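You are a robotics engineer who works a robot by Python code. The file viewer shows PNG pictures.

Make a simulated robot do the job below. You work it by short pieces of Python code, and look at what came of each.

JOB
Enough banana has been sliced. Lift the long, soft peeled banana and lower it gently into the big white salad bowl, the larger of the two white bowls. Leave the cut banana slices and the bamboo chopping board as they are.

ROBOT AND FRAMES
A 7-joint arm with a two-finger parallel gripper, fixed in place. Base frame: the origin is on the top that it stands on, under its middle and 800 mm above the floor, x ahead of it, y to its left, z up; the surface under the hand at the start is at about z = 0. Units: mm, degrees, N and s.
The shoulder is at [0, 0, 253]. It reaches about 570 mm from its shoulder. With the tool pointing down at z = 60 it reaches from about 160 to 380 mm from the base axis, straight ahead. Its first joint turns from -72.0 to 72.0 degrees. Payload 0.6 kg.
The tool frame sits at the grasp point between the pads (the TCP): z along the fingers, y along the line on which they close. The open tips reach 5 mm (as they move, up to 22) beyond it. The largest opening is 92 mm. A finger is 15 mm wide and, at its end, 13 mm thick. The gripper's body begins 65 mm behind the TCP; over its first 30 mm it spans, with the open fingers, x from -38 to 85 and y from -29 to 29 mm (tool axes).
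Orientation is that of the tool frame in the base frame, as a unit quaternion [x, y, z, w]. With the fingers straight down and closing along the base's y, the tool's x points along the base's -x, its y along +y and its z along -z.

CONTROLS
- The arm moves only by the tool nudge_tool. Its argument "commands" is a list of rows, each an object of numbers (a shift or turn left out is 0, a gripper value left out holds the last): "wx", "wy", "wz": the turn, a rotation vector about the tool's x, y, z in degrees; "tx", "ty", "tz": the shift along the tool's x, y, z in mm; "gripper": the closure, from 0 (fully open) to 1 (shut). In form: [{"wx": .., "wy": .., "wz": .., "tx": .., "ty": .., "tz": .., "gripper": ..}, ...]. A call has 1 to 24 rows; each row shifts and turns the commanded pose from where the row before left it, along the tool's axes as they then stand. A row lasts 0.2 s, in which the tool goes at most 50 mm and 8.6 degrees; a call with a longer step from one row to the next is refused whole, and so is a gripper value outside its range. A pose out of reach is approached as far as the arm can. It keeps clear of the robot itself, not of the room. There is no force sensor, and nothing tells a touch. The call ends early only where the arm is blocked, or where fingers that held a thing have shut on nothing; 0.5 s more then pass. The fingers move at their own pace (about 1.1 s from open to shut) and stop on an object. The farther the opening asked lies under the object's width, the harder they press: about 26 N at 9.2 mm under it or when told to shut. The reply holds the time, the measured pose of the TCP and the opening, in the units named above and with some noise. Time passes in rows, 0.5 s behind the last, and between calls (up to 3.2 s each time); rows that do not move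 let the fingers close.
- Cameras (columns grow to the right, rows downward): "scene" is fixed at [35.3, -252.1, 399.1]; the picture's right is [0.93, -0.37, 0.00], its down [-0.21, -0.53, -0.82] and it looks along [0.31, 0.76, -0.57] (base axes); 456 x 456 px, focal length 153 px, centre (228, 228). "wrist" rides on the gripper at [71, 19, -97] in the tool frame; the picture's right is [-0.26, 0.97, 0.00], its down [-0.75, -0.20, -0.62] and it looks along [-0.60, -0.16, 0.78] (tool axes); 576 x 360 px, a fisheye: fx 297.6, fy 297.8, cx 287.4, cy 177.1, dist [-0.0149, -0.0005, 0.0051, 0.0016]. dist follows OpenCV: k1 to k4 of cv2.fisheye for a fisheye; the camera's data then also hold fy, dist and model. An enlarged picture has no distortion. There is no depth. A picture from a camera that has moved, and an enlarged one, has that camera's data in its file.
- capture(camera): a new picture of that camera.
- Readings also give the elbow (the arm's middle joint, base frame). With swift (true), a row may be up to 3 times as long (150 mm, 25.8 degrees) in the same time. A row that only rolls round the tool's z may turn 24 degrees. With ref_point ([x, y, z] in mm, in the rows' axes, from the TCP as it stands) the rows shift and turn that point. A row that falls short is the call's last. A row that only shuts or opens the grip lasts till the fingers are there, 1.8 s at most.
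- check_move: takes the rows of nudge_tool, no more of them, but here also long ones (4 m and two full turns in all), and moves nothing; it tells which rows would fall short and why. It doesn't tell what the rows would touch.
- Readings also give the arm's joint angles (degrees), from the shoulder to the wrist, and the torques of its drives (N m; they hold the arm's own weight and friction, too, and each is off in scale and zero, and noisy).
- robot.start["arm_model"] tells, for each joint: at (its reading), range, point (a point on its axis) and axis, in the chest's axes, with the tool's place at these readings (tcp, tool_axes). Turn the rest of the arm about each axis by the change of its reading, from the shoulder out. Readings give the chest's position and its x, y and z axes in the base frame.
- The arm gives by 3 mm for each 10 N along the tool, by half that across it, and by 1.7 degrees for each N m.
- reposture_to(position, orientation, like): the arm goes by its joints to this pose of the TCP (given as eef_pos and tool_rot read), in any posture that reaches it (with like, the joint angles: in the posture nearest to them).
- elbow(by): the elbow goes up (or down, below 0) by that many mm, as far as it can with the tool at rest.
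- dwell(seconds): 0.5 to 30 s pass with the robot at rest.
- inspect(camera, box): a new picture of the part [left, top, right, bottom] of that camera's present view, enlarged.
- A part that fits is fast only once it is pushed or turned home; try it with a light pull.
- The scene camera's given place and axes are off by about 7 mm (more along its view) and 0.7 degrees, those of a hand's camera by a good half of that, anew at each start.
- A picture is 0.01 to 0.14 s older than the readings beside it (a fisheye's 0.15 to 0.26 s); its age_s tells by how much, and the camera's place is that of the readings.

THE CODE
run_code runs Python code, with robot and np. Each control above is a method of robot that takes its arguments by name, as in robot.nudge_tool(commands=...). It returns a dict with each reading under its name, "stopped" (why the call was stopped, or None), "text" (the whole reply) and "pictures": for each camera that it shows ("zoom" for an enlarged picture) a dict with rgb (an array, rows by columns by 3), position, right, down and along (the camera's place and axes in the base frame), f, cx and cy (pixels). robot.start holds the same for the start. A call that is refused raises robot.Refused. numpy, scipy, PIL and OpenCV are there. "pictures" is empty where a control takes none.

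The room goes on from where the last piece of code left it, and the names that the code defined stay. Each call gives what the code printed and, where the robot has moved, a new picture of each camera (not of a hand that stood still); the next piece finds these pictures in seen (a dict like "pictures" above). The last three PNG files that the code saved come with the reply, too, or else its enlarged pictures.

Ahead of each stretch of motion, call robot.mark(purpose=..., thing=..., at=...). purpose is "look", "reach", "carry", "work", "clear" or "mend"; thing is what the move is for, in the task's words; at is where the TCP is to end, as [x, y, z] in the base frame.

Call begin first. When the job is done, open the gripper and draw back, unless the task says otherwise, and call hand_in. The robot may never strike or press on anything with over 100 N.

Request:
begin()

```text
The code runs in /workdir/runs/start0.
time_s: 0.0
eef_pos: [201.4, -22.5, 316.4]
tool_rot: [0.0, 1.0, 0.0, 0.0]
opening: 92.1
joint angles: [6.2, -0.6, -0.1, 80.0, -0.4, 100.6, -5.9]
joint torques: [-0.03, -2.5, -0.05, -2.19, -0.01, 0.03, 0.01]
elbow: [22.8, 1.9, 440.8]
chest position: [-0.6, -0.3, 254.1]
chest axes: [[1.0, 0.0, 0.0], [0.0, 1.0, 0.0], [0.0, 0.0, 1.0]]
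at 0 s; pictures: scene, wrist
```

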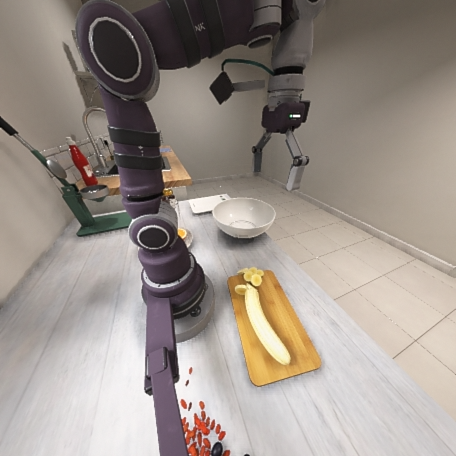

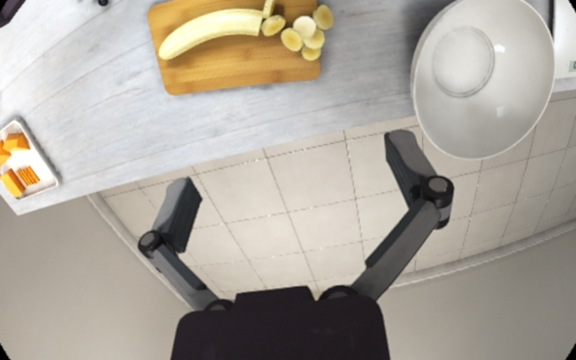

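```python
s=robot.start
for k,v in s.items():
    if k!='pictures': print(k,v)
for k,p in s['pictures'].items():
    print(k,{a:(b if a!='rgb' else b.shape) for a,b in p.items()})
from PIL import Image
def sv(p,n): Image.fromarray(np.asarray(p['rgb']).astype('uint8')).save(n)
z1=robot.inspect(camera='scene',box=[210,250,350,390])['pictures']['zoom']
z2=robot.inspect(camera='scene',box=[150,150,300,300])['pictures']['zoom']
z3=robot.inspect(camera='wrist',box=[140,0,350,130])['pictures']['zoom']
for z in (z1,z2,z3): print({a:(b if a!='rgb' else b.shape) for a,b in z.items()})
```

```text
stopped None
text time_s: 0.0
eef_pos: [201.4, -22.5, 316.4]
tool_rot: [0.0, 1.0, 0.0, 0.0]
opening: 92.1
joint angles: [6.2, -0.6, -0.1, 80.0, -0.4, 100.6, -5.9]
joint torques: [-0.03, -2.5, -0.05, -2.19, -0.01, 0.03, 0.01]
elbow: [22.8, 1.9, 440.8]
chest position: [-0.6, -0.3, 254.1]
chest axes: [[1.0, 0.0, 0.0], [0.0, 1.0, 0.0], [0.0, 0.0, 1.0]]
time_s 0.0
eef_pos [201.4, -22.5, 316.4]
tool_rot [0.0, 1.0, 0.0, 0.0]
opening 92.1
joint angles [6.2, -0.6, -0.1, 80.0, -0.4, 100.6, -5.9]
joint torques [-0.03, -2.5, -0.05, -2.19, -0.01, 0.03, 0.01]
elbow [22.8, 1.9, 440.8]
chest position [-0.6, -0.3, 254.1]
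chest axes [[1.0, 0.0, 0.0], [0.0, 1.0, 0.0], [0.0, 0.0, 1.0]]
arm_model {'at': [6.19, -0.59, -0.11, 80.03, -0.43, 100.55, -5.87], 'range': [[-69.0, 69.0], [-84.0, 118.0], [-147.0, 147.0], [2.0, 147.0], [-84.0, 84.0], [-115.0, 115.0], [-172.0, 172.0]], 'point': [[0.0, 0.0, -103.0], [0.0, 0.0, 0.0], [-0.6, 0.1, 57.0], [20.5, -2.3, 190.2], [156.1, -17.2, 238.6], [202.1, -22.0, 247.3], [202.1, -22.0, 189.3]], 'axis': [[0.0, 0.0, -1.0], [0.1078, 0.9942, 0.0], [-0.0102, 0.0011, 0.9999], [0.1097, 0.994, 0.0], [0.1821, -0.0201, -0.9831], [0.1024, 0.9947, -0.0013], [0.0, -0.0013, -1.0]], 'slides': [False, False, False, False, False, False, False], 'tcp': [202.1, -22.2, 63.3], 'tool_axes': [[-1.0, 0.0001, 0.0], [0.0001, 1.0, -0.0013], [0.0, -0.0013, -1.0]]}
scene {'position': array([  35.3, -252.1,  399.1]), 'right': array([ 0.9278, -0.3731,  0.    ]), 'down': array([-0.2143, -0.5328, -0.8187]), 'along': array([ 0.3055,  0.7595, -0.5743]), 'f': 152.8, 'cx': 228.0, 'cy': 228.0, 'age_s': 0.044, 'rgb': (456, 456, 3)}
wrist {'position': array([131.7,  -3.4, 412.6]), 'right': array([ 0.26  ,  0.9657, -0.0021]), 'down': array([ 0.7549, -0.2018,  0.624 ]), 'along': array([ 0.6021, -0.1638, -0.7814]), 'f': 297.6, 'cx': 287.4, 'cy': 177.1, 'fy': 297.8, 'dist': array([-0.0149, -0.0005,  0.0051,  0.0016]), 'model': 'fisheye', 'age_s': 0.205, 'rgb': (360, 576, 3)}
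{'position': array([  35.3, -252.1,  399.1]), 'right': array([ 0.9278, -0.3731,  0.    ]), 'down': array([-0.2143, -0.5328, -0.8187]), 'along': array([ 0.3055,  0.7595, -0.5743]), 'f': 497.7, 'cx': 58.6, 'cy': -71.7, 'age_s': 0.044, 'rgb': (456, 456, 3)}
{'position': array([  35.3, -252.1,  399.1]), 'right': array([ 0.9278, -0.3731,  0.    ]), 'down': array([-0.2143, -0.5328, -0.8187]), 'along': array([ 0.3055,  0.7595, -0.5743]), 'f': 464.6, 'cx': 237.1, 'cy': 237.1, 'age_s': 0.044, 'rgb': (456, 456, 3)}
{'position': array([131.7,  -3.4, 412.6]), 'right': array([ 0.26  ,  0.9657, -0.0021]), 'down': array([ 0.7549, -0.2018,  0.624 ]), 'along': array([ 0.6021, -0.1638, -0.7814]), 'f': 655.8, 'cx': 414.9, 'cy': 589.8, 'age_s': 0.205, 'rgb': (576, 576, 3)}
at 0 s; pictures: 002_zoom.png, 003_zoom.png, 004_zoom.png
```

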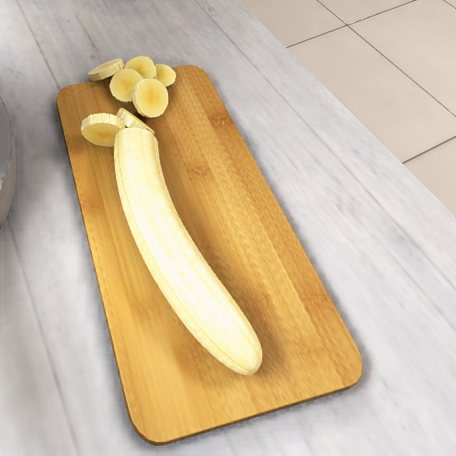

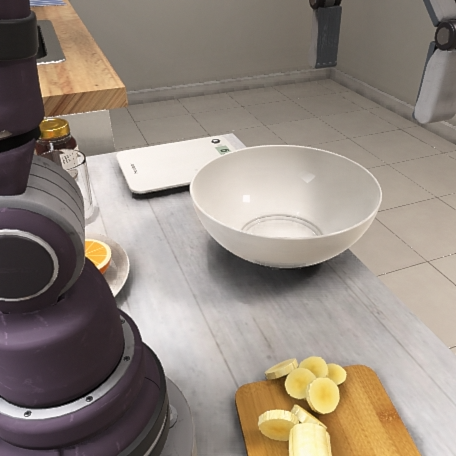

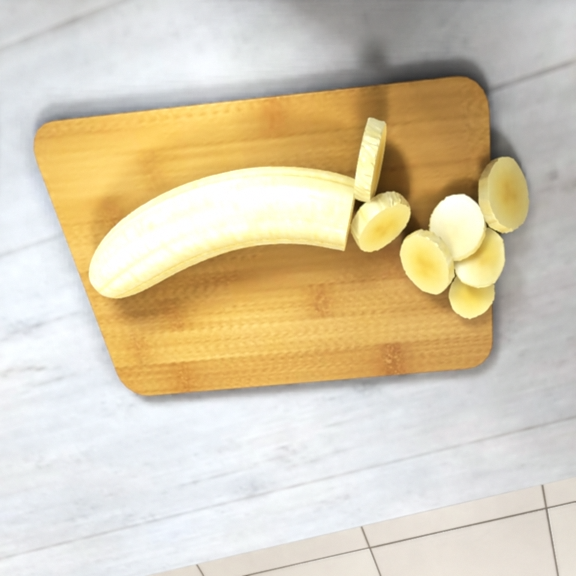

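```python
z4=robot.inspect(camera='wrist',box=[390,0,576,180])['pictures']['zoom']
z5=robot.inspect(camera='scene',box=[0,90,220,310])['pictures']['zoom']
z6=robot.inspect(camera='wrist',box=[0,60,160,220])['pictures']['zoom']
for z in (z4,z5,z6): print({a:(b if a!='rgb' else b.shape) for a,b in z.items()})
```

```text
{'position': array([131.7,  -3.4, 412.6]), 'right': array([ 0.26  ,  0.9657, -0.0021]), 'down': array([ 0.7549, -0.2018,  0.624 ]), 'along': array([ 0.6021, -0.1638, -0.7814]), 'f': 266.8, 'cx': 3.8, 'cy': 571.8, 'age_s': 0.205, 'rgb': (576, 576, 3)}
{'position': array([  35.3, -252.1,  399.1]), 'right': array([ 0.9278, -0.3731,  0.    ]), 'down': array([-0.2143, -0.5328, -0.8187]), 'along': array([ 0.3055,  0.7595, -0.5743]), 'f': 316.7, 'cx': 472.6, 'cy': 286.0, 'age_s': 0.044, 'rgb': (456, 456, 3)}
{'position': array([131.7,  -3.4, 412.6]), 'right': array([ 0.26  ,  0.9657, -0.0021]), 'down': array([ 0.7549, -0.2018,  0.624 ]), 'along': array([ 0.6021, -0.1638, -0.7814]), 'f': 497.8, 'cx': 805.1, 'cy': 396.3, 'age_s': 0.205, 'rgb': (576, 576, 3)}
at 0 s; pictures: 005_zoom.png, 006_zoom.png, 007_zoom.png
```

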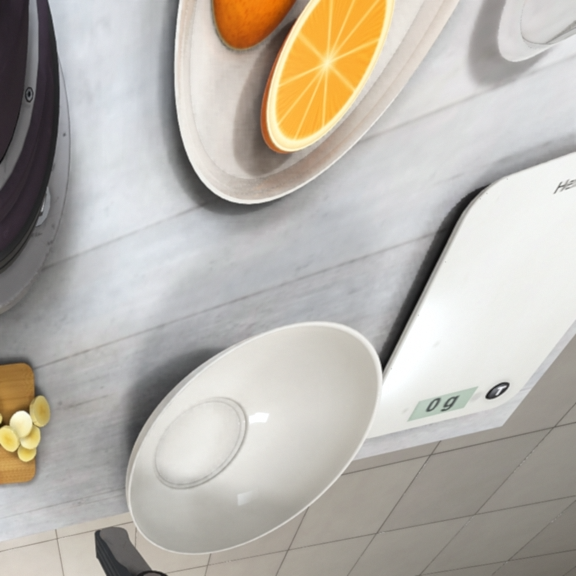

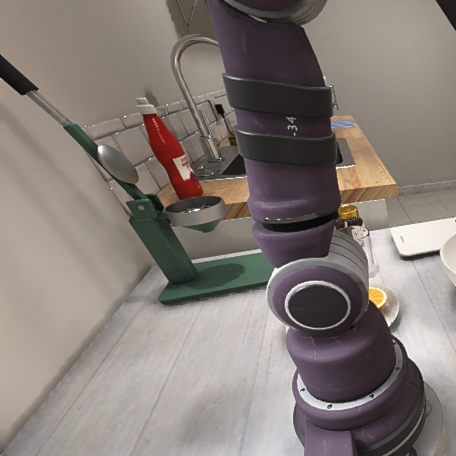

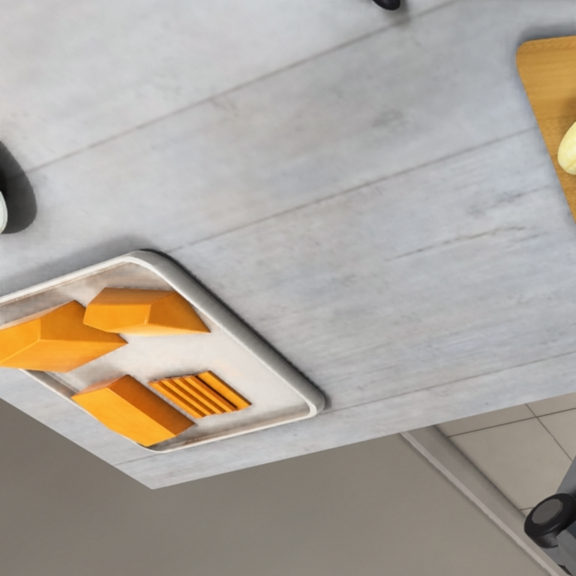

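```python
z7=robot.inspect(camera='wrist',box=[0,0,150,150])['pictures']['zoom']
z8=robot.inspect(camera='scene',box=[150,330,330,456])['pictures']['zoom']
z9=robot.inspect(camera='scene',box=[205,180,285,260])['pictures']['zoom']
import cv2
def ray(p,u,v):
    if p.get('model')=='fisheye':
        K=np.array([[p['f'],0,p['cx']],[0,p['fy'],p['cy']],[0,0,1.]])
        x,y=cv2.fisheye.undistortPoints(np.array([[[u,v]]],float),K,np.array(p['dist'],float))[0,0]
    else:
        x,y=(u-p['cx'])/p['f'],(v-p['cy'])/p['f']
    d=np.array(p['along'])+x*np.array(p['right'])+y*np.array(p['down'])
    return np.array(p['position'],float),d/np.linalg.norm(d)
def onz(p,u,v,z):
    o,d=ray(p,u,v); return o+d*(z-o[2])/d[2]
def tri(*obs):
    A=np.zeros((3,3));b=np.zeros(3);R=[]
    for p,u,v in obs:
        o,d=ray(p,u,v);M=np.eye(3)-np.outer(d,d);A+=M;b+=M@o;R.append((o,M))
    X=np.linalg.solve(A,b)
    return X.round(1),[round(float(np.linalg.norm(M@(X-o))),1) for o,M in R]
def proj(p,X):
    X=np.atleast_2d(X)-np.array(p['position'])
    c=np.stack([X@np.array(p['right']),X@np.array(p['down']),X@np.array(p['along'])],1)
    if p.get('model')=='fisheye':
        r=np.hypot(c[:,0],c[:,1]);th=np.arctan2(r,c[:,2]);k=p['dist']
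        td=th*(1+k[0]*th**2+k[1]*th**4+k[2]*th**6+k[3]*th**8)
        return np.stack([p['cx']+p['f']*td*c[:,0]/r,p['cy']+p['fy']*td*c[:,1]/r],1)
    return np.stack([p['cx']+p['f']*c[:,0]/c[:,2],p['cy']+p['f']*c[:,1]/c[:,2]],1)
print('tip',tri((z1,250,370),(z3,94,277)))
print('slice',tri((z1,150,97),(z3,426,261)))
print('slice2',tri((z1,165,74),(z3,471,298)))
print('cut top',tri((z1,135,129),(z3,351,210)))
print('corner near -x',tri((z1,145,440),(z3,39,127)))
print('corner near +x',tri((z1,360,379),(z3,131,392)))
print('corner far +x',tri((z1,203,68),(z3,487,361)))
print('corner far -x',tri((z1,59,90),(z3,481,82)))
```

```text
tip (array([ 176.6, -208.2,    5.4]), [1.6, 1.6])
slice (array([216.2, -20.8,  13.8]), [1.5, 1.5])
slice2 (array([243.7,  -1.1,   9.8]), [2.5, 2.5])
cut top (array([180.9, -51.8,  28.7]), [2.5, 2.5])
corner near -x (array([ 105.7, -207.8,  -19.1]), [2.4, 2.4])
corner near +x (array([ 248.8, -235.7,  -18.9]), [0.4, 0.4])
corner far +x (array([289. ,   0.3,  -4.2]), [4.1, 4.1])
corner far -x (array([146.6,  25.5,   1.4]), [0.7, 0.7])
at 0 s; pictures: 008_zoom.png, 009_zoom.png, 010_zoom.png
```

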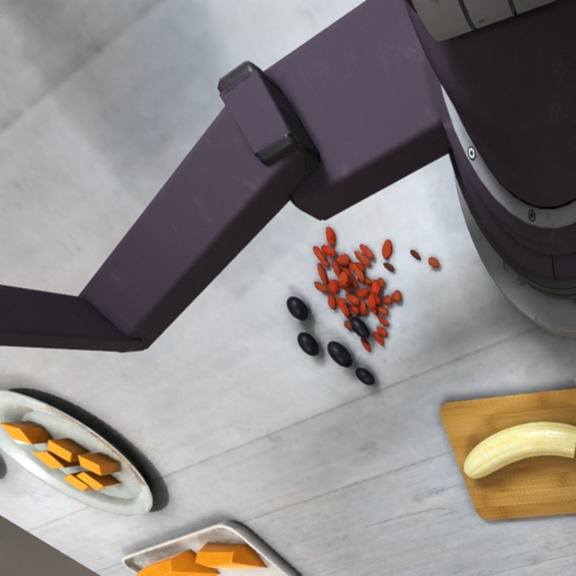

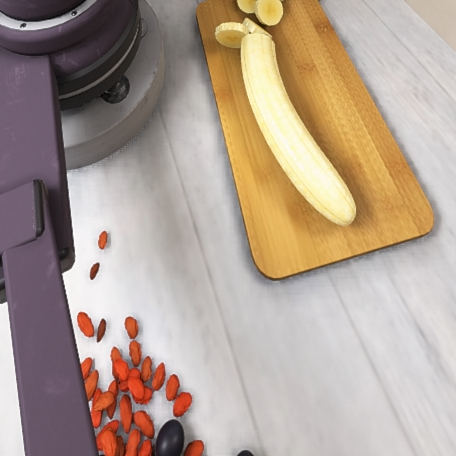

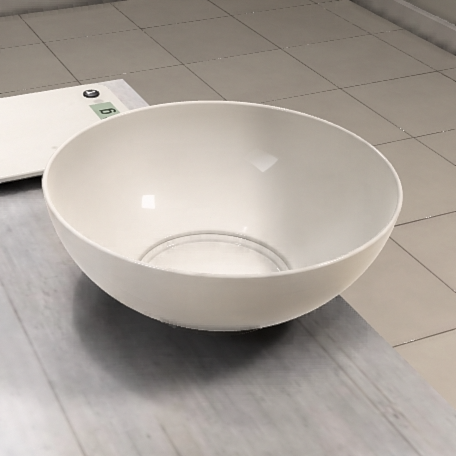

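```python
from scipy.optimize import least_squares
for zz in (0,8):
  print(zz)
  for a,b in [((145,440),(39,127)),((360,379),(131,392)),((203,68),(487,361)),((59,90),(481,82))]:
    print(onz(z1,*a,zz).round(1),onz(z3,*b,zz).round(1))
rim9=[(43,181),(60,146),(100,121),(160,104),(220,100),(290,110),(350,131),(390,163),(403,197),(392,230),(350,255),(290,272),(220,277),(150,267),(95,245),(58,215)]
rim4=[(126,487),(135,441),(170,392),(230,349),(290,325),(325,322),(365,338),(383,378),(372,425),(335,481),(280,527),(220,551),(180,552),(140,531)]
def res(q):
    r=[]
    for p,pts in ((z9,rim9),(z4,rim4)):
        for u,v in pts:
            X=onz(p,u,v,q[2]); r.append(np.hypot(X[0]-q[0],X[1]-q[1])-q[3])
    return r
o=least_squares(res,[280,200,90,110]);print(o.x,np.round(o.fun,1))
for p,pts in ((z9,rim9),(z4,rim4)):
  for zz in (70,80,90,100):
    P=np.array([onz(p,u,v,zz) for u,v in pts])
    o=least_squares(lambda q:np.hypot(P[:,0]-q[0],P[:,1]-q[1])-q[2],[280,200,110]);print(zz,o.x.round(1),o.fun.std().round(1))
za=robot.inspect(camera='wrist',box=[0,0,40,220])['pictures']['zoom']
zb=robot.inspect(camera='scene',box=[0,228,228,456])['pictures']['zoom']
zc=robot.inspect(camera='scene',box=[150,170,230,250])['pictures']['zoom']
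```

```text
0
[ 104.7 -210.7    0. ] [ 104.8 -197.7    0. ]
[ 239.5 -236.6    0. ] [ 243.2 -225.3    0. ]
[290.7  -3.1   0. ] [283.4   1.9   0. ]
[147.7  26.3   0. ] [146.   25.9   0. ]
8
[ 103.3 -211.5    8. ] [ 105.3 -194.     8. ]
[ 235.4 -236.9    8. ] [ 241.1 -221.     8. ]
[285.6  -8.1   8. ] [280.4   1.8   8. ]
[145.4  20.7   8. ] [145.7  25.3   8. ]
[290.91330726 220.82113202 108.71243799 121.41495865] [-0.1 -0.7 -1.1  1.5  4.   2.8  3.7  2.5  2.5  4.2  1.5  1.4  2.6  2.4
  0.7 -0.7 -2.9  3.1  2.1 -2.5 -2.4 -1.7 -1.   0.4 -0.1 -0.5 -1.  -4.9
 -8.2 -7.6]
70 [327.  283.2 139.5] 1.2
80 [318.1 266.9 135.3] 1.1
90 [309.2 250.7 131.1] 1.1
100 [300.4 234.4 126.8] 1.1
70 [308.5 250.7 134.3] 2.8
80 [303.3 243.3 130.4] 2.7
90 [298.2 235.8 126.4] 2.6
100 [293.  228.4 122.5] 2.6
at 0 s; pictures: 011_zoom.png, 012_zoom.png, 013_zoom.png
```

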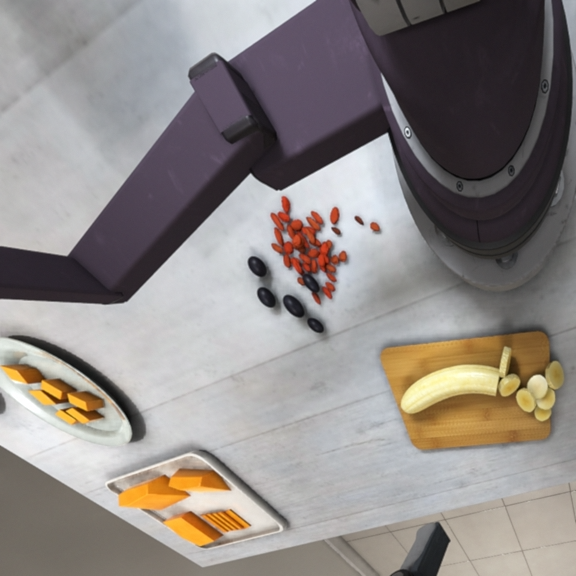

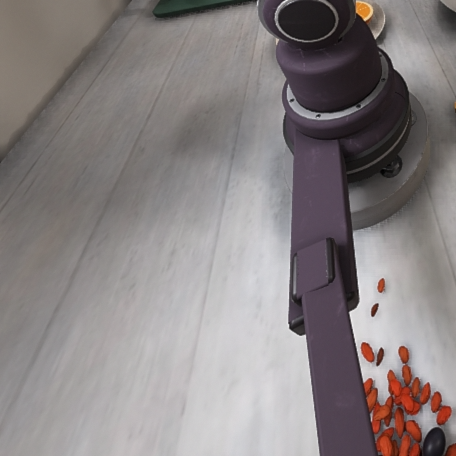

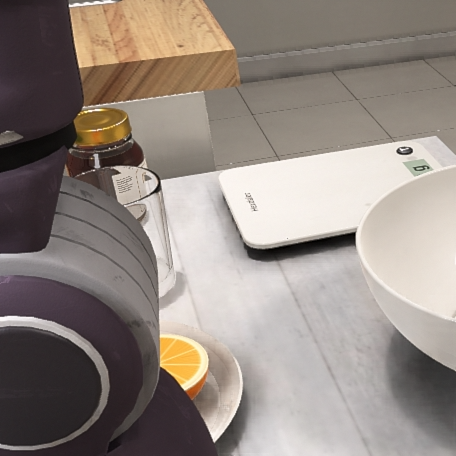

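```python
zd=robot.inspect(camera='wrist',box=[152,0,300,75])['pictures']['zoom']
ze=robot.inspect(camera='scene',box=[222,275,318,371])['pictures']['zoom']
up=[(355,178),(310,169),(270,167),(230,170),(190,182),(150,200),(120,222),(97,250),(89,276)]
lo=[(345,250),(305,244),(272,244),(240,248),(210,258),(180,272),(150,288),(120,298),(100,293)]
for a,b in zip(up,lo):
    A=onz(z3,*a,25);B=onz(z3,*b,25);print(A.round(1),B.round(1),((A+B)/2).round(1),np.linalg.norm(A-B).round(1))
L=[(116,135),(115,170),(125,215),(145,262),(175,310),(205,348),(240,374)]
Rr=[(155,135),(160,165),(172,203),(195,245),(222,283),(246,317),(262,355)]
for a,b in zip(L,Rr):
    A=onz(z1,*a,25);B=onz(z1,*b,25);print(A.round(1),B.round(1),((A+B)/2).round(1),np.linalg.norm(A-B).round(1))
```

```text
[166.2 -44.8  25. ] [196.  -60.3  25. ] [181.1 -52.6  25. ] 33.6
[156.7 -65.3  25. ] [187.7 -79.9  25. ] [172.2 -72.6  25. ] 34.3
[150.7 -84.3  25. ] [183.2 -96.9  25. ] [166.9 -90.6  25. ] 34.8
[ 146.7 -104.2   25. ] [ 180.5 -114.2   25. ] [ 163.6 -109.2   25. ] 35.3
[ 146.1 -125.9   25. ] [ 180.8 -131.9   25. ] [ 163.5 -128.9   25. ] 35.2
[ 148.  -149.5   25. ] [ 182.9 -150.8   25. ] [ 165.5 -150.1   25. ] 35.0
[ 152.9 -169.7   25. ] [ 186.  -170.8   25. ] [ 169.5 -170.2   25. ] 33.2
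[ 161.5 -188.6   25. ] [ 186.4 -189.6   25. ] [ 174.  -189.1   25. ] 24.9
[ 171.8 -200.    25. ] [ 181.2 -198.9   25. ] [ 176.5 -199.4   25. ] 9.4
[167.7 -49.5  25. ] [197.4 -61.4  25. ] [182.5 -55.5  25. ] 32.1
[153.3 -75.6  25. ] [187.7 -85.1  25. ] [170.5 -80.4  25. ] 35.7
[ 144.7 -108.    25. ] [ 180.6 -113.4   25. ] [ 162.7 -110.7   25. ] 36.3
[ 142.8 -139.7   25. ] [ 179.9 -143.4   25. ] [ 161.4 -141.6   25. ] 37.3
[ 146.7 -170.1   25. ] [ 183.1 -169.    25. ] [ 164.9 -169.5   25. ] 36.4
[ 152.9 -192.8   25. ] [ 185.6 -189.6   25. ] [ 169.2 -191.2   25. ] 32.8
[ 164.6 -210.2   25. ] [ 182.1 -208.1   25. ] [ 173.4 -209.1   25. ] 17.7
at 0 s; pictures: 014_zoom.png, 015_zoom.png
```

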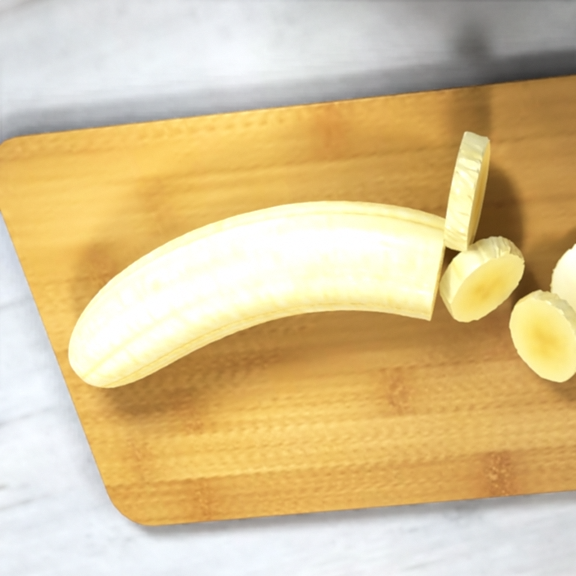

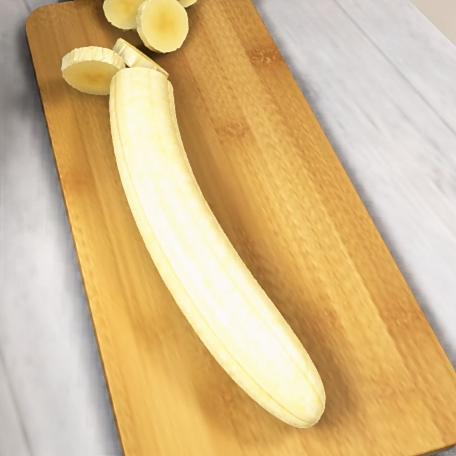

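```python
from scipy.spatial.transform import Rotation as Ro, Slerp
def pose(r): return np.array(r['eef_pos'],float),Ro.from_quat(r['tool_rot'])
def Rdown(az,lean=0,leanaz=0):
    a=np.radians(az);x=np.array([np.cos(a),np.sin(a),0]);z=np.array([0,0,-1.]);y=np.cross(z,x)
    R=Ro.from_matrix(np.stack([x,y,z],1))
    l=np.radians(leanaz);d=np.array([np.cos(l),np.sin(l),0])
    return Ro.from_rotvec(np.cross(z,d)*np.radians(lean))*R
def prof(n,ramp=3):
    v=np.array([min(1,(i+1)/(ramp+1),(n-i)/(ramp+1)) for i in range(n)]);return np.cumsum(v)/v.sum()
def rows_from(p0,R0,P,Rs,G=None):
    out=[];p,R=p0,R0
    for i,(q,Q) in enumerate(zip(P,Rs)):
        t=R.inv().apply(q-p);w=np.degrees((R.inv()*Q).as_rotvec())
        d=dict(tx=float(t[0]),ty=float(t[1]),tz=float(t[2]),wx=float(w[0]),wy=float(w[1]),wz=float(w[2]))
        if G is not None and G[i] is not None: d['gripper']=float(G[i])
        out.append(d);p,R=q,Q
    return out
def line(p0,R0,p1,R1,n,g0=None,g1=None,ramp=3):
    s=np.clip(prof(n,ramp),0,1);sl=Slerp([0,1],Ro.concatenate([R0,R1]))
    P=[p0+(np.array(p1)-p0)*a for a in s];Rs=[sl(a) for a in s]
    G=None if g1 is None else [g0+(g1-g0)*a for a in s]
    return rows_from(p0,R0,P,Rs,G)
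p0,R0=pose(robot.start)
Rg=Rdown(90)
rows=line(p0,R0,[163.5,-125,105],Rg,15,0,0.3)
print(robot.check_move(commands=rows)['text'])
P=[np.array(a,float) for a in ([163.5,-125,105],[163.5,-125,25],[163.5,-125,120],[250,0,190],[292,225,170],[292,225,45])]
for lean in (0,10,15):
  Rs=[Rg,Rg,Rg,Rdown(105),Rdown(128,lean,38),Rdown(128,lean,38)]
  print(lean,robot.check_move(commands=rows_from(p0,R0,P,Rs))['text'])
```

```text
every row is in reach
0 every row is in reach
10 every row is in reach
15 every row is in reach
at 0 s; pictures: scene, wrist
```

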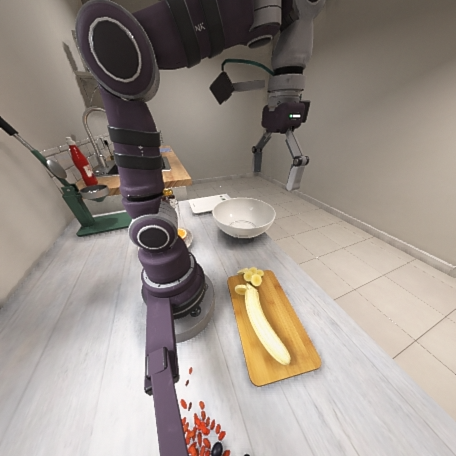

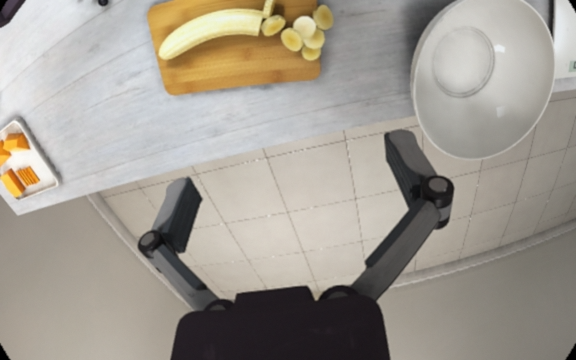

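```python
robot.mark(purpose='reach',thing='peeled banana',at=[163.5,-125,25])
pc=np.array([163.5,-125,90.]);Rc=Rg
r=robot.nudge_tool(commands=line(p0,R0,pc,Rc,15,0,0.3))
print(r['text'])
w1=robot.capture(camera='wrist')['pictures']['wrist']
print({a:b for a,b in w1.items() if a!='rgb'})
print(proj(w1,[[163.5,-125,25],[176,-200,25],[181,-53,25]]))
zs=robot.inspect(camera='scene',box=[200,240,350,390])['pictures']['zoom']
```

```text
time_s: 3.9
eef_pos: [163.2, -126.2, 88.0]
tool_rot: [0.707, 0.707, 0.0, 0.001]
opening: 63.2
joint angles: [25.5, 20.9, -14.7, 128.1, -6.1, 31.4, 53.9]
joint torques: [-0.09, -2.79, -0.15, -1.62, -0.1, 0.11, 0.05]
elbow: [75.1, -45.8, 421.6]
joints allow a turn about the tool's z of: [120.0, -220.0]
chest position: [-0.6, -0.3, 254.1]
chest axes: [[1.0, 0.0, 0.0], [0.0, 1.0, 0.0], [0.0, 0.0, 1.0]]
{'position': array([184.2, -55. , 187.1]), 'right': array([ 0.9652, -0.2615,  0.0016]), 'down': array([-0.2051, -0.753 ,  0.6253]), 'along': array([-0.1623, -0.6039, -0.7804]), 'f': 297.6, 'cx': 287.4, 'cy': 177.1, 'fy': 297.8, 'dist': array([-0.0149, -0.0005,  0.0051,  0.0016]), 'model': 'fisheye', 'age_s': 0.206}
[[284.13095195 101.99065883]
 [328.19733643 190.14713486]
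 [279.76161087 -24.72139529]]
at 4 s; pictures: scene, wrist, 023_zoom.png
```

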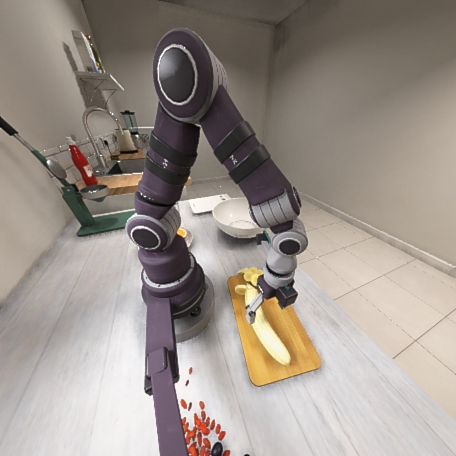

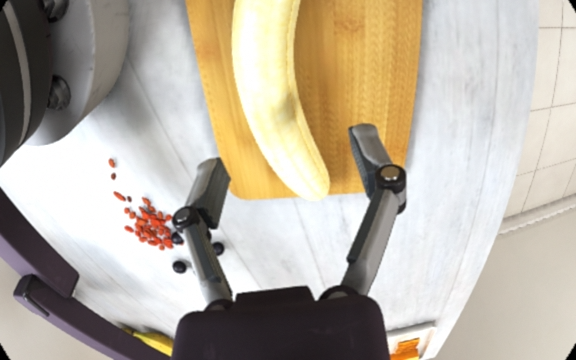

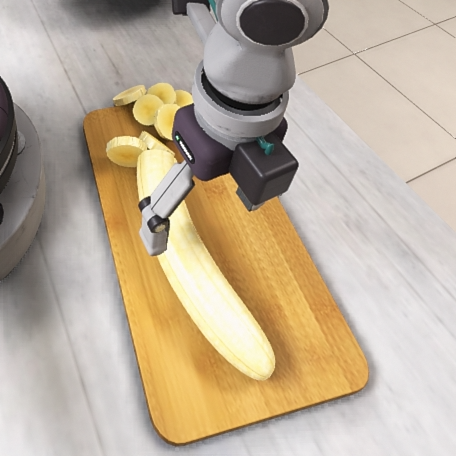

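```python
y1=robot.inspect(camera='wrist',box=[170,0,430,230])['pictures']['zoom']
y2=robot.inspect(camera='wrist',box=[60,0,500,300])['pictures']['zoom']
y3=robot.inspect(camera='wrist',box=[90,140,240,290])['pictures']['zoom']
for z in (y1,y2,y3): print({a:(b if a!='rgb' else b.shape) for a,b in z.items()})
```

```text
{'position': array([184.2, -55. , 187.1]), 'right': array([ 0.9652, -0.2615,  0.0016]), 'down': array([-0.2051, -0.753 ,  0.6253]), 'along': array([-0.1623, -0.6039, -0.7804]), 'f': 527.8, 'cx': 254.9, 'cy': 435.3, 'age_s': 0.206, 'rgb': (576, 576, 3)}
{'position': array([184.2, -55. , 187.1]), 'right': array([ 0.9652, -0.2615,  0.0016]), 'down': array([-0.2051, -0.753 ,  0.6253]), 'along': array([-0.1623, -0.6039, -0.7804]), 'f': 259.9, 'cx': 303.5, 'cy': 331.8, 'age_s': 0.206, 'rgb': (576, 576, 3)}
{'position': array([184.2, -55. , 187.1]), 'right': array([ 0.9652, -0.2615,  0.0016]), 'down': array([-0.2051, -0.753 ,  0.6253]), 'along': array([-0.1623, -0.6039, -0.7804]), 'f': 847.1, 'cx': 712.8, 'cy': 147.2, 'age_s': 0.206, 'rgb': (576, 576, 3)}
at 4 s; pictures: 025_zoom.png, 026_zoom.png, 027_zoom.png
```

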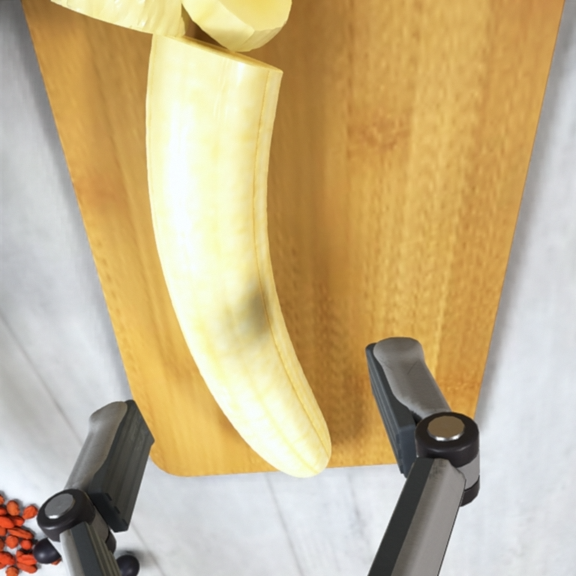

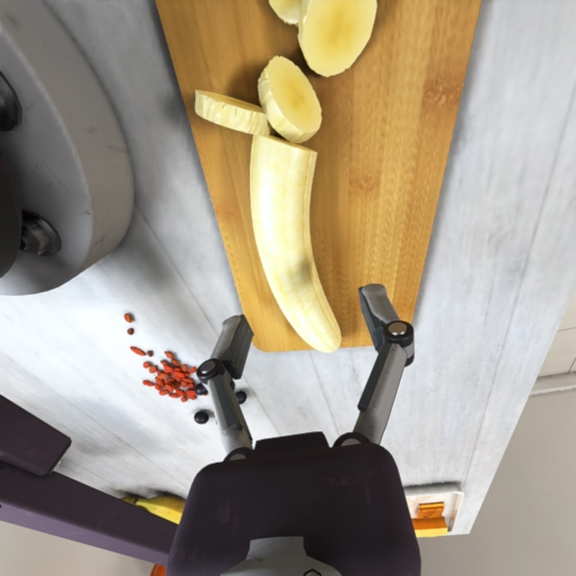

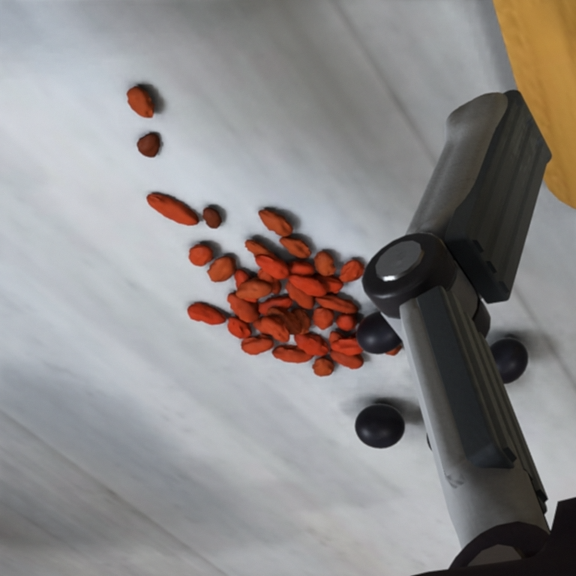

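```python
def rect(p,z,x0=80,x1=320,y0=-260,y1_=40,s=2):
    xs=np.arange(x0,x1,1/s);ys=np.arange(y1_,y0,-1/s)
    X,Y=np.meshgrid(xs,ys);uv=proj(p,np.stack([X.ravel(),Y.ravel(),np.full(X.size,z)],1)).astype('float32')
    return cv2.remap(np.asarray(p['rgb']).astype('uint8'),uv[:,0].reshape(X.shape),uv[:,1].reshape(X.shape),cv2.INTER_CUBIC)
Image.fromarray(np.hstack([rect(p,8) for p in (z3,y2,z1)])).save('rect.png')
for nm,ob in dict(g1=((y3,141,100),(z7,434,263)),g2=((y3,149,144),(z7,416,254)),k1=((y1,378,135),(z3,320,298)),k2=((y2,440,93),(z3,392,358)),k3=((y2,228,213),(z3,277,113)),k4=((y1,455,395),(z3,182,377))).items():
    print(nm,tri(*ob))
pm,Rm=pose(r)
for sy in (-1,1):
  for sx in (-7.5,7.5):
    for tz in (5,15):
      print(sy,sx,tz,proj(y1,pm+Rm.apply([sx,sy*63.2/2,tz])).round(0))
```

```text
g1 (array([   8.9, -137.3,    8.7]), [1.9, 1.9])
g2 (array([  -0.6, -150.8,    6.9]), [2.2, 2.2])
k1 (array([191.7, -62.2, 137.1]), [3.1, 3.1])
k2 (array([293.8, -65.8, -88.6]), [1.2, 1.2])
k3 (array([131.2, -77.9,  23.8]), [5.1, 5.1])
k4 (array([ 227.1, -169.2,   41.9]), [4.3, 4.3])
-1 -7.5 5 [[138. 454.]]
-1 -7.5 15 [[145. 431.]]
-1 7.5 5 [[114. 409.]]
-1 7.5 15 [[122. 386.]]
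1 -7.5 5 [[382. 402.]]
1 -7.5 15 [[375. 380.]]
1 7.5 5 [[375. 349.]]
1 7.5 15 [[367. 328.]]
at 4 s; pictures: rect.png
```

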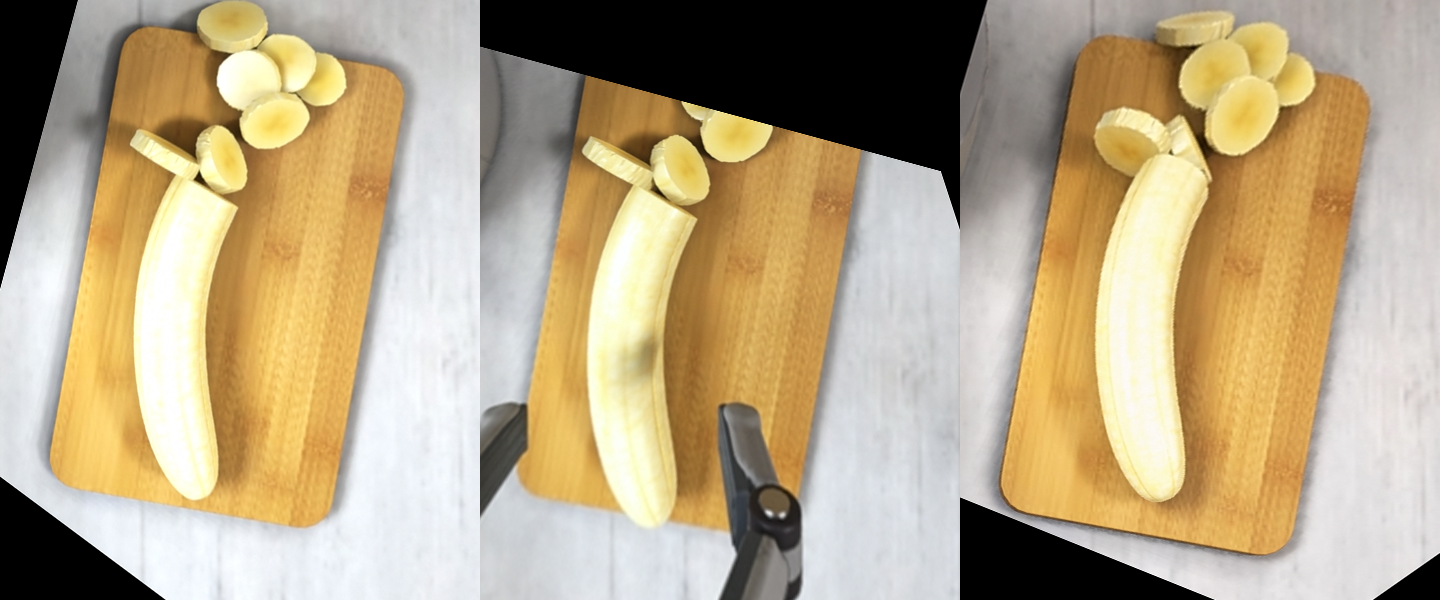

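```python
def gray(im):
    g=cv2.cvtColor(im,cv2.COLOR_RGB2GRAY).astype('float32');return cv2.GaussianBlur(g,(0,0),1.2)-cv2.GaussianBlur(g,(0,0),10)
A,B,C=[gray(rect(p,8)) for p in (z3,y2,z1)]
def match(A,B,u,v,du,dv,h=20,s=12):
    T=A[v-h:v+h,u-h:u+h];S=B[v+dv-h-s:v+dv+h+s,u+du-h-s:u+du+h+s]
    m=cv2.matchTemplate(S,T,cv2.TM_CCOEFF_NORMED);_,mx,_,l=cv2.minMaxLoc(m)
    return u+du+l[0]-s,v+dv+l[1]-s,round(mx,2)
def W(u,v): return np.array([80+u/2,40-v/2,8.])
board=[]
for u,v in [(280,250),(368,188),(104,235),(315,437),(270,380),(300,300),(68,476),(385,85),(315,515),(140,40)]:
    b=match(A,B,u,v,-18,14) ; c=match(A,C,u,v,0,20,s=16)
    print((u,v),b,c)
    ob=[(z3,*proj(z3,W(u,v))[0],'w0')]
    if b[2]>.6: ob.append((y2,*proj(y2,W(*b[:2]))[0],'w1'))
    if c[2]>.6: ob.append((z1,*proj(z1,W(*c[:2]))[0],'s'))
    if len(ob)>1: board.append(ob)
f1=robot.inspect(camera='wrist',box=[180,140,260,220])['pictures']['zoom']
f2=robot.inspect(camera='wrist',box=[330,110,410,190])['pictures']['zoom']
f3=robot.inspect(camera='scene',box=[235,265,311,341])['pictures']['zoom']
```

```text
(280, 250) (264, 264, 0.99) (281, 266, 0.95)
(368, 188) (351, 203, 0.98) (372, 202, 0.91)
(104, 235) (90, 248, 0.91) (98, 250, 0.97)
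(315, 437) (308, 439, 0.41) (316, 460, 0.98)
(270, 380) (256, 382, 0.56) (270, 401, 0.95)
(300, 300) (284, 313, 0.94) (301, 318, 0.95)
(68, 476) (62, 489, 0.62) (75, 480, 0.54)
(385, 85) (379, 87, -0.03) (388, 107, 0.65)
(315, 515) (300, 541, 0.27) (314, 550, 0.85)
(140, 40) (110, 66, 0.08) (134, 61, 0.7)
at 4 s; pictures: 028_zoom.png, 029_zoom.png, 030_zoom.png
```

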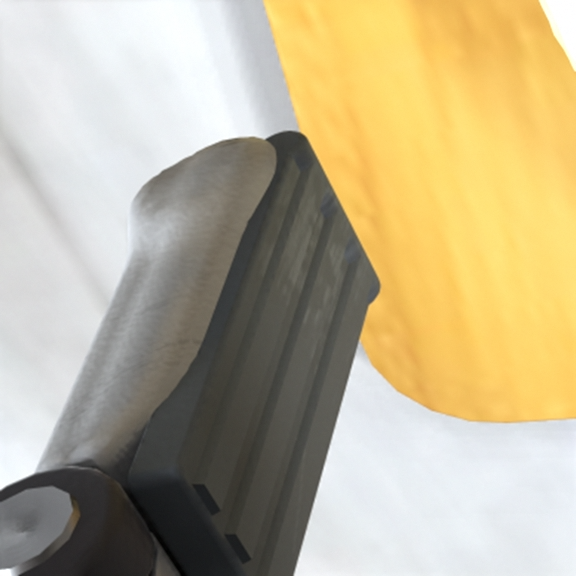

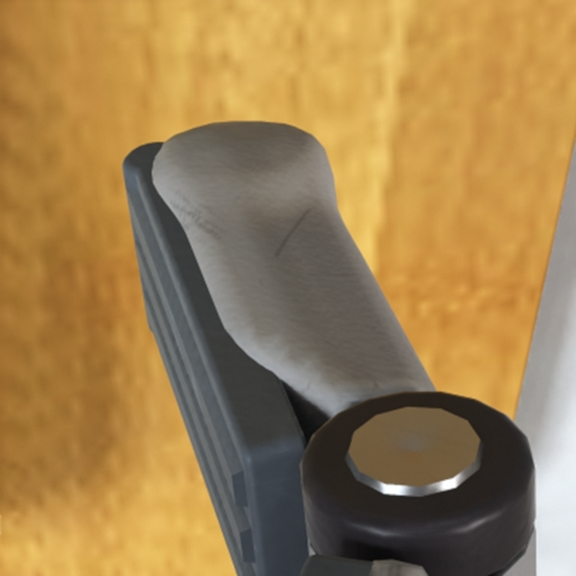

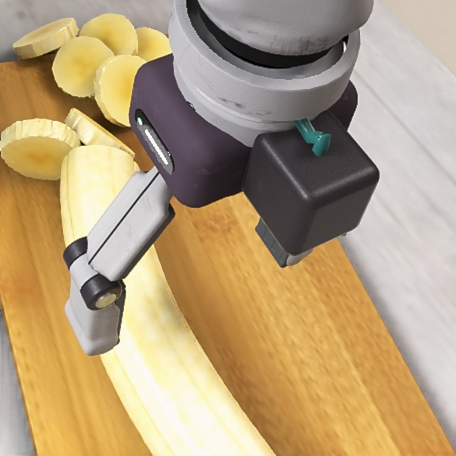

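```python
w0=robot.start['pictures']['wrist']
def corr(p,d):
    M=np.stack([p['right'],p['down'],p['along']],1);M2=M@Ro.from_rotvec(np.radians(d[3:6])).as_matrix()
    q=dict(p);q['position']=np.array(p['position'])+M@d[:3];q['right'],q['down'],q['along']=M2.T;return q
bd=board[:6]
table=[[(y3,141,100,'w1'),(z7,434,263,'w0'),(z8,103,239,'s')],[(y3,149,144,'w1'),(z7,416,254,'w0'),(z8,95,271,'s')],[(y3,173,209,'w1'),(z7,387,249,'w0'),(z8,85,324,'s')][:0]]
table=[t for t in table if t]
free=[[(y2,337,22,'w1'),(z3,426,261,'w0'),(z1,150,97,'s')]]
allp=bd+table+free
X0=np.array([onz(o[0][0],o[0][1],o[0][2],8) for o in allp])
def cam(p,k,q):
    if k=='s': return corr(p,q[6:12])
    c=corr(p,q[:6])
    return corr(c,q[14:20] if k=='w0' else q[20:26])
def res(q):
    r=[];X=q[26:].reshape(-1,3)
    r+=list(q[:3]/2.5)+list(q[3:6]/.3)+list(q[6:9]/np.array([4,4,8]))+list(q[9:12]/.5)
    r+=list(q[14:17]/.7)+list(q[17:20]/.15)+list(q[20:23]/.7)+list(q[23:26]/.15)
    for i,ob in enumerate(allp):
        for p,u,v,k in ob: r+=list((proj(cam(p,k,q),X[i])[0]-[u,v])/(1. if i<len(allp)-1 else 2.5))
        if i<len(bd): r.append((X[i,2]-q[12])/.2)
        elif i<len(bd)+len(table): r.append((X[i,2]-3)/1.5)
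    for p,u,v,sx,sy in [(f1,298,128,1,-1),(f1,384,294,-1,-1),(f2,121,158,1,1),(f2,148,328,-1,1)]:
        r+=list((proj(corr(p,q[:6]),pm+Rm.apply([7.5*sx,sy*31.6,q[13]]))[0]-[u,v])/12)
    for u,v,sx,sy in [(190,177,1,-1),(202,197,-1,-1),(385,134,1,1),(387,160,-1,1)]:
        r+=list((proj(corr(w0,q[:6]),p0+R0.apply([7.5*sx,sy*46,5]))[0]-[u,v])/3)
    return np.array(r)
q0=np.concatenate([np.zeros(12),[8,14],np.zeros(12),X0.ravel()])
o=least_squares(res,q0);Q=o.x
sd=np.sqrt(np.diag(np.linalg.inv(o.jac.T@o.jac)))
print(Q[:26].round(2));print(sd[:14].round(2));print(Q[26:].reshape(-1,3).round(1));print(o.cost,o.fun.round(1))
Lb=[(153,37),(146,110),(150,200),(170,300),(205,385),(245,440),(290,475)]
Rb=[(283,70),(272,135),(267,200),(275,285),(298,360),(318,410),(331,455)]
c=cam(y1,'w1',Q)
for zz in (Q[12]+17,):
  for a,b in zip(Lb,Rb):
    A_=onz(c,*a,zz);B_=onz(c,*b,zz);print(A_.round(1),B_.round(1),((A_+B_)/2).round(1),np.linalg.norm(A_-B_).round(1))
  for c2,aa,bb in ((cam(z3,'w0',Q),up,lo),(cam(z1,'s',Q),L,Rr)):
    print()
    for a,b in zip(aa,bb):
      A_=onz(c2,*a,zz);B_=onz(c2,*b,zz);print(A_.round(1),B_.round(1),((A_+B_)/2).round(1),np.linalg.norm(A_-B_).round(1))
```

```text
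[-2.600e-01 -2.510e+00 -8.140e+00 -4.000e-02 -1.500e-01 -1.300e-01
 -3.020e+00  0.000e+00  1.167e+01 -3.000e-02 -3.500e-01  2.400e-01
  9.850e+00  1.399e+01 -9.000e-02 -1.000e-01  8.000e-02 -1.000e-02
 -4.000e-02  3.000e-02  1.100e-01  2.700e-01 -3.400e-01 -4.000e-02
  1.000e-02 -5.000e-02]
[0.72 0.8  1.07 0.2  0.23 0.22 2.71 2.42 2.39 0.36 0.33 0.32 1.69 1.22]
[[ 213.6  -85.8    9.9]
 [ 257.8  -54.7    9.9]
 [ 124.9  -77.9    9.9]
 [ 231.2 -180.2    9.8]
 [ 208.6 -151.4    9.8]
 [ 223.7 -110.9    9.8]
 [  -1.8 -138.2    2.9]
 [ -11.  -152.6    1.9]
 [ 207.7  -19.5   22.9]]
13.080039793504588 [-0.1 -1.  -3.3 -0.1 -0.5 -0.4 -0.8  0.   1.5 -0.1 -0.7  0.5 -0.1 -0.1
  0.1 -0.  -0.3  0.2  0.2  0.4 -0.5 -0.3  0.1 -0.4 -0.1 -0.   0.2 -0.2
 -0.2  0.3  0.  -0.4 -0.2  0.2 -0.3 -0.1  0.4  0.   0.2 -0.3  0.2  0.1
  0.3  0.1  0.  -0.2 -0.1  0.1 -0.2 -0.  -0.2  0.1 -0.1 -0.1 -0.   0.
 -0.   0.   0.2 -0.  -0.1 -0.  -0.   0.1  0.5 -0.3  0.4  0.1 -0.1 -0.1
  0.1 -0.1  0.7 -0.6 -0.2 -0.7 -0.4  0.3  0.6  0.5 -0.1 -0.2 -0.4  0.4
 -1.  -0.4 -0.3 -0.2 -0.3 -0.   0.1 -0.5  0.5  0.4  1.2 -0.6  1.2 -0. ]
[159.6 -46.3  26.8] [189.5 -61.4  26.8] [174.5 -53.8  26.8] 33.5
[151.8 -60.4  26.8] [183.1 -75.   26.8] [167.5 -67.7  26.8] 34.5
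[144.2 -82.1  26.8] [177.6 -91.1  26.8] [160.9 -86.6  26.8] 34.7
[ 138.6 -113.2   26.8] [ 173.7 -117.2   26.8] [ 156.1 -115.2   26.8] 35.3
[ 139.1 -148.3   26.8] [ 175.  -146.8   26.8] [ 157.1 -147.6   26.8] 35.9
[ 146.4 -177.8   26.8] [ 177.7 -170.6   26.8] [ 162.1 -174.2   26.8] 32.2
[ 159.7 -201.4   26.8] [ 178.6 -194.7   26.8] [ 169.2 -198.1   26.8] 20.0

[159.4 -45.1  26.8] [189.5 -60.8  26.8] [174.4 -52.9  26.8] 33.9
[149.8 -65.8  26.8] [181.1 -80.6  26.8] [165.5 -73.2  26.8] 34.6
[143.8 -85.   26.8] [176.5 -97.7  26.8] [160.2 -91.3  26.8] 35.1
[ 139.7 -105.    26.8] [ 173.9 -115.1   26.8] [ 156.8 -110.    26.8] 35.6
[ 139.2 -126.9   26.8] [ 174.1 -133.    26.8] [ 156.7 -129.9   26.8] 35.5
[ 141.  -150.7   26.8] [ 176.3 -152.1   26.8] [ 158.6 -151.4   26.8] 35.3
[ 146.  -171.1   26.8] [ 179.4 -172.2   26.8] [ 162.7 -171.7   26.8] 33.5
[ 154.7 -190.3   26.8] [ 179.8 -191.3   26.8] [ 167.2 -190.8   26.8] 25.1
[ 165.  -201.7   26.8] [ 174.5 -200.7   26.8] [ 169.8 -201.2   26.8] 9.5

[162.3 -43.3  26.8] [191.3 -55.   26.8] [176.8 -49.2  26.8] 31.2
[148.4 -68.8  26.8] [181.9 -78.1  26.8] [165.1 -73.5  26.8] 34.8
[ 140.  -100.5   26.8] [ 175.  -105.7   26.8] [ 157.5 -103.1   26.8] 35.4
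[ 138.3 -131.4   26.8] [ 174.4 -135.    26.8] [ 156.4 -133.2   26.8] 36.3
[ 142.2 -161.1   26.8] [ 177.5 -159.9   26.8] [ 159.8 -160.5   26.8] 35.4
[ 148.2 -183.2   26.8] [ 180.  -180.    26.8] [ 164.1 -181.6   26.8] 31.9
[ 159.6 -200.2   26.8] [ 176.7 -198.1   26.8] [ 168.1 -199.1   26.8] 17.2
at 4 s; pictures: none, as the robot has not moved
```

```python
for i in range(5):
    c=robot.capture(camera='wrist');print({k:v for k,v in c.items() if k in('time_s','eef_pos','tool_rot','opening')},c['pictures']['wrist']['position'])
```

```text
{} [184.2 -55.  187.1]
{} [184.2 -55.  187.1]
{} [184.2 -55.  187.1]
{} [184.2 -55.  187.1]
{} [184.2 -55.  187.1]
at 4 s; pictures: none, as the robot has not moved
```

```python
robot.mark(purpose='reach',thing='peeled banana',at=[156.6,-123,34.5])
pc=np.array([163.9,-125.6,89.2]);pn=np.array([156.6,-123,34.5])
r=robot.nudge_tool(commands=line(pc,Rc,pn,Rc,7,0.3,0.42,ramp=2));pc=pn
print(r['text'])
g1=robot.inspect(camera='wrist',box=[170,0,430,230])['pictures']['zoom']
g2=robot.inspect(camera='scene',box=[222,275,318,371])['pictures']['zoom']
print(g1['position'])
```

```text
time_s: 5.6
eef_pos: [157.4, -123.0, 34.9]
tool_rot: [0.706, 0.708, -0.001, 0.0]
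opening: 52.7
joint angles: [30.0, 35.2, -10.2, 129.7, -6.0, 15.5, 53.2]
joint torques: [0.1, -3.07, -0.07, -1.02, -0.1, -0.06, 0.01]
elbow: [110.1, -64.8, 395.8]
joints allow a turn about the tool's z of: [120.0, -230.0]
chest position: [-0.6, -0.3, 254.1]
chest axes: [[1.0, 0.0, 0.0], [0.0, 1.0, 0.0], [0.0, 0.0, 1.0]]
[176.4 -50.8 132.8]
at 6 s; pictures: scene, wrist, 037_zoom.png, 038_zoom.png
```

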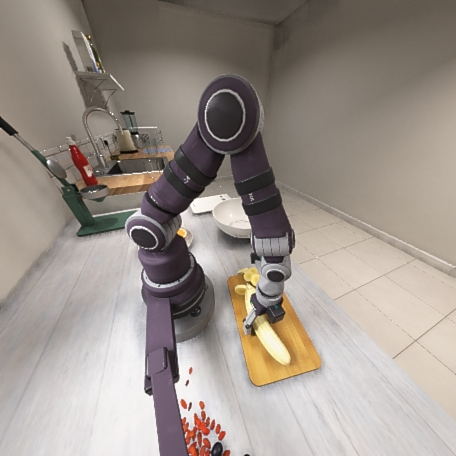

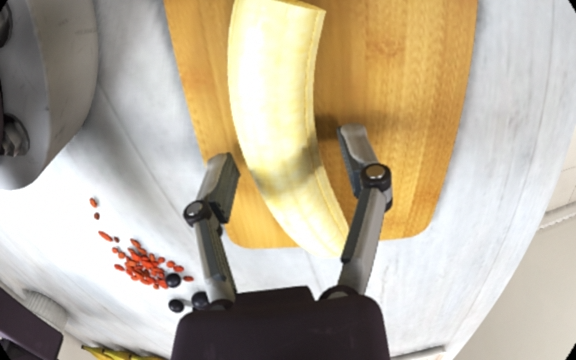

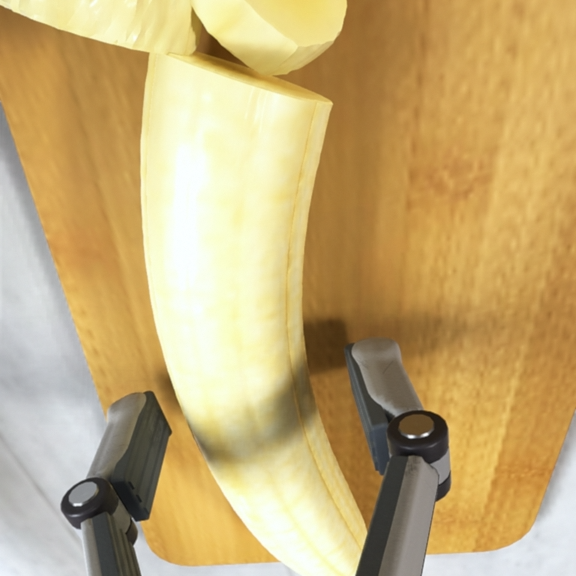

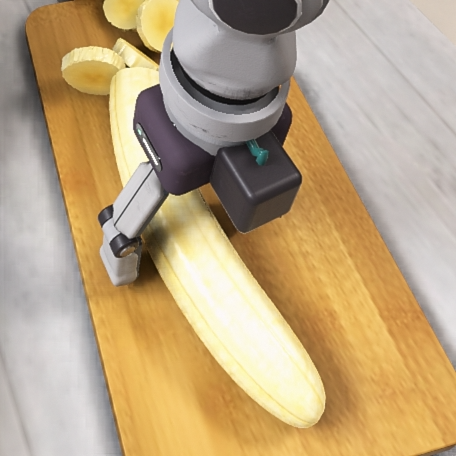

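```python
c=corr(g1,Q[:6])
for a,b in [((141,200),(304,240)),((153,330),(302,320)),((177,400),(309,380)),((205,460),(328,440))]:
    A_=onz(c,*a,27);B_=onz(c,*b,27);print(A_.round(1),B_.round(1),((A_+B_)/2).round(1),np.linalg.norm(A_-B_).round(1))
print(tri((c,447,182),(cam(z1,'s',Q),*bd[0][2][1:3])),tri((c,447,182),(cam(y2,'w1',Q),*bd[0][1][1:3])))
for zz in (14,16,18,20):
    print(zz,onz(c,152,390,zz).round(1),onz(c,172,432,zz).round(1),onz(c,345,347,zz).round(1))
```

```text
[148.2 -66.1  27. ] [177.7 -82.2  27. ] [163.  -74.2  27. ] 33.6
[139.7 -93.3  27. ] [173.6 -99.8  27. ] [156.7 -96.6  27. ] 34.5
[ 138.2 -113.4   27. ] [ 171.9 -116.2   27. ] [ 155.  -114.8   27. ] 33.9
[ 138.6 -134.6   27. ] [ 173.  -136.4   27. ] [ 155.8 -135.5   27. ] 34.5
(array([213. , -84.8,   8.3]), [1.4, 1.4]) (array([216.5, -90.1, -10.2]), [0.1, 0.1])
14 [ 127.9 -116.5   14. ] [ 128.  -132.1   14. ] [ 182.4 -117.    14. ]
16 [ 128.7 -115.3   16. ] [ 128.8 -130.7   16. ] [ 182.4 -115.8   16. ]
18 [ 129.5 -114.2   18. ] [ 129.6 -129.3   18. ] [ 182.3 -114.6   18. ]
20 [ 130.3 -113.    20. ] [ 130.4 -127.9   20. ] [ 182.2 -113.4   20. ]
at 6 s; pictures: none, as the robot has not moved
```

```python
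r=robot.nudge_tool(commands=[{'gripper':1-w/92} for w in (46,40,35.6,32.0)])
print(r['text'])
g3=robot.inspect(camera='wrist',box=[170,0,430,230])['pictures']['zoom']
g4=robot.inspect(camera='scene',box=[222,275,318,371])['pictures']['zoom']
```

```text
time_s: 7.6
eef_pos: [157.2, -123.1, 35.0]
tool_rot: [0.707, 0.707, -0.001, 0.0]
opening: 33.3
joint angles: [30.0, 35.2, -10.2, 129.7, -6.0, 15.5, 53.2]
joint torques: [-0.11, -3.54, -0.04, -1.17, -0.11, -0.05, 0.01]
elbow: [109.1, -70.1, 395.9]
joints allow a turn about the tool's z of: [120.0, -230.0]
chest position: [-0.6, -0.3, 254.1]
chest axes: [[1.0, 0.0, 0.0], [0.0, 1.0, 0.0], [0.0, 0.0, 1.0]]
at 8 s; pictures: scene, wrist, 041_zoom.png, 042_zoom.png
```

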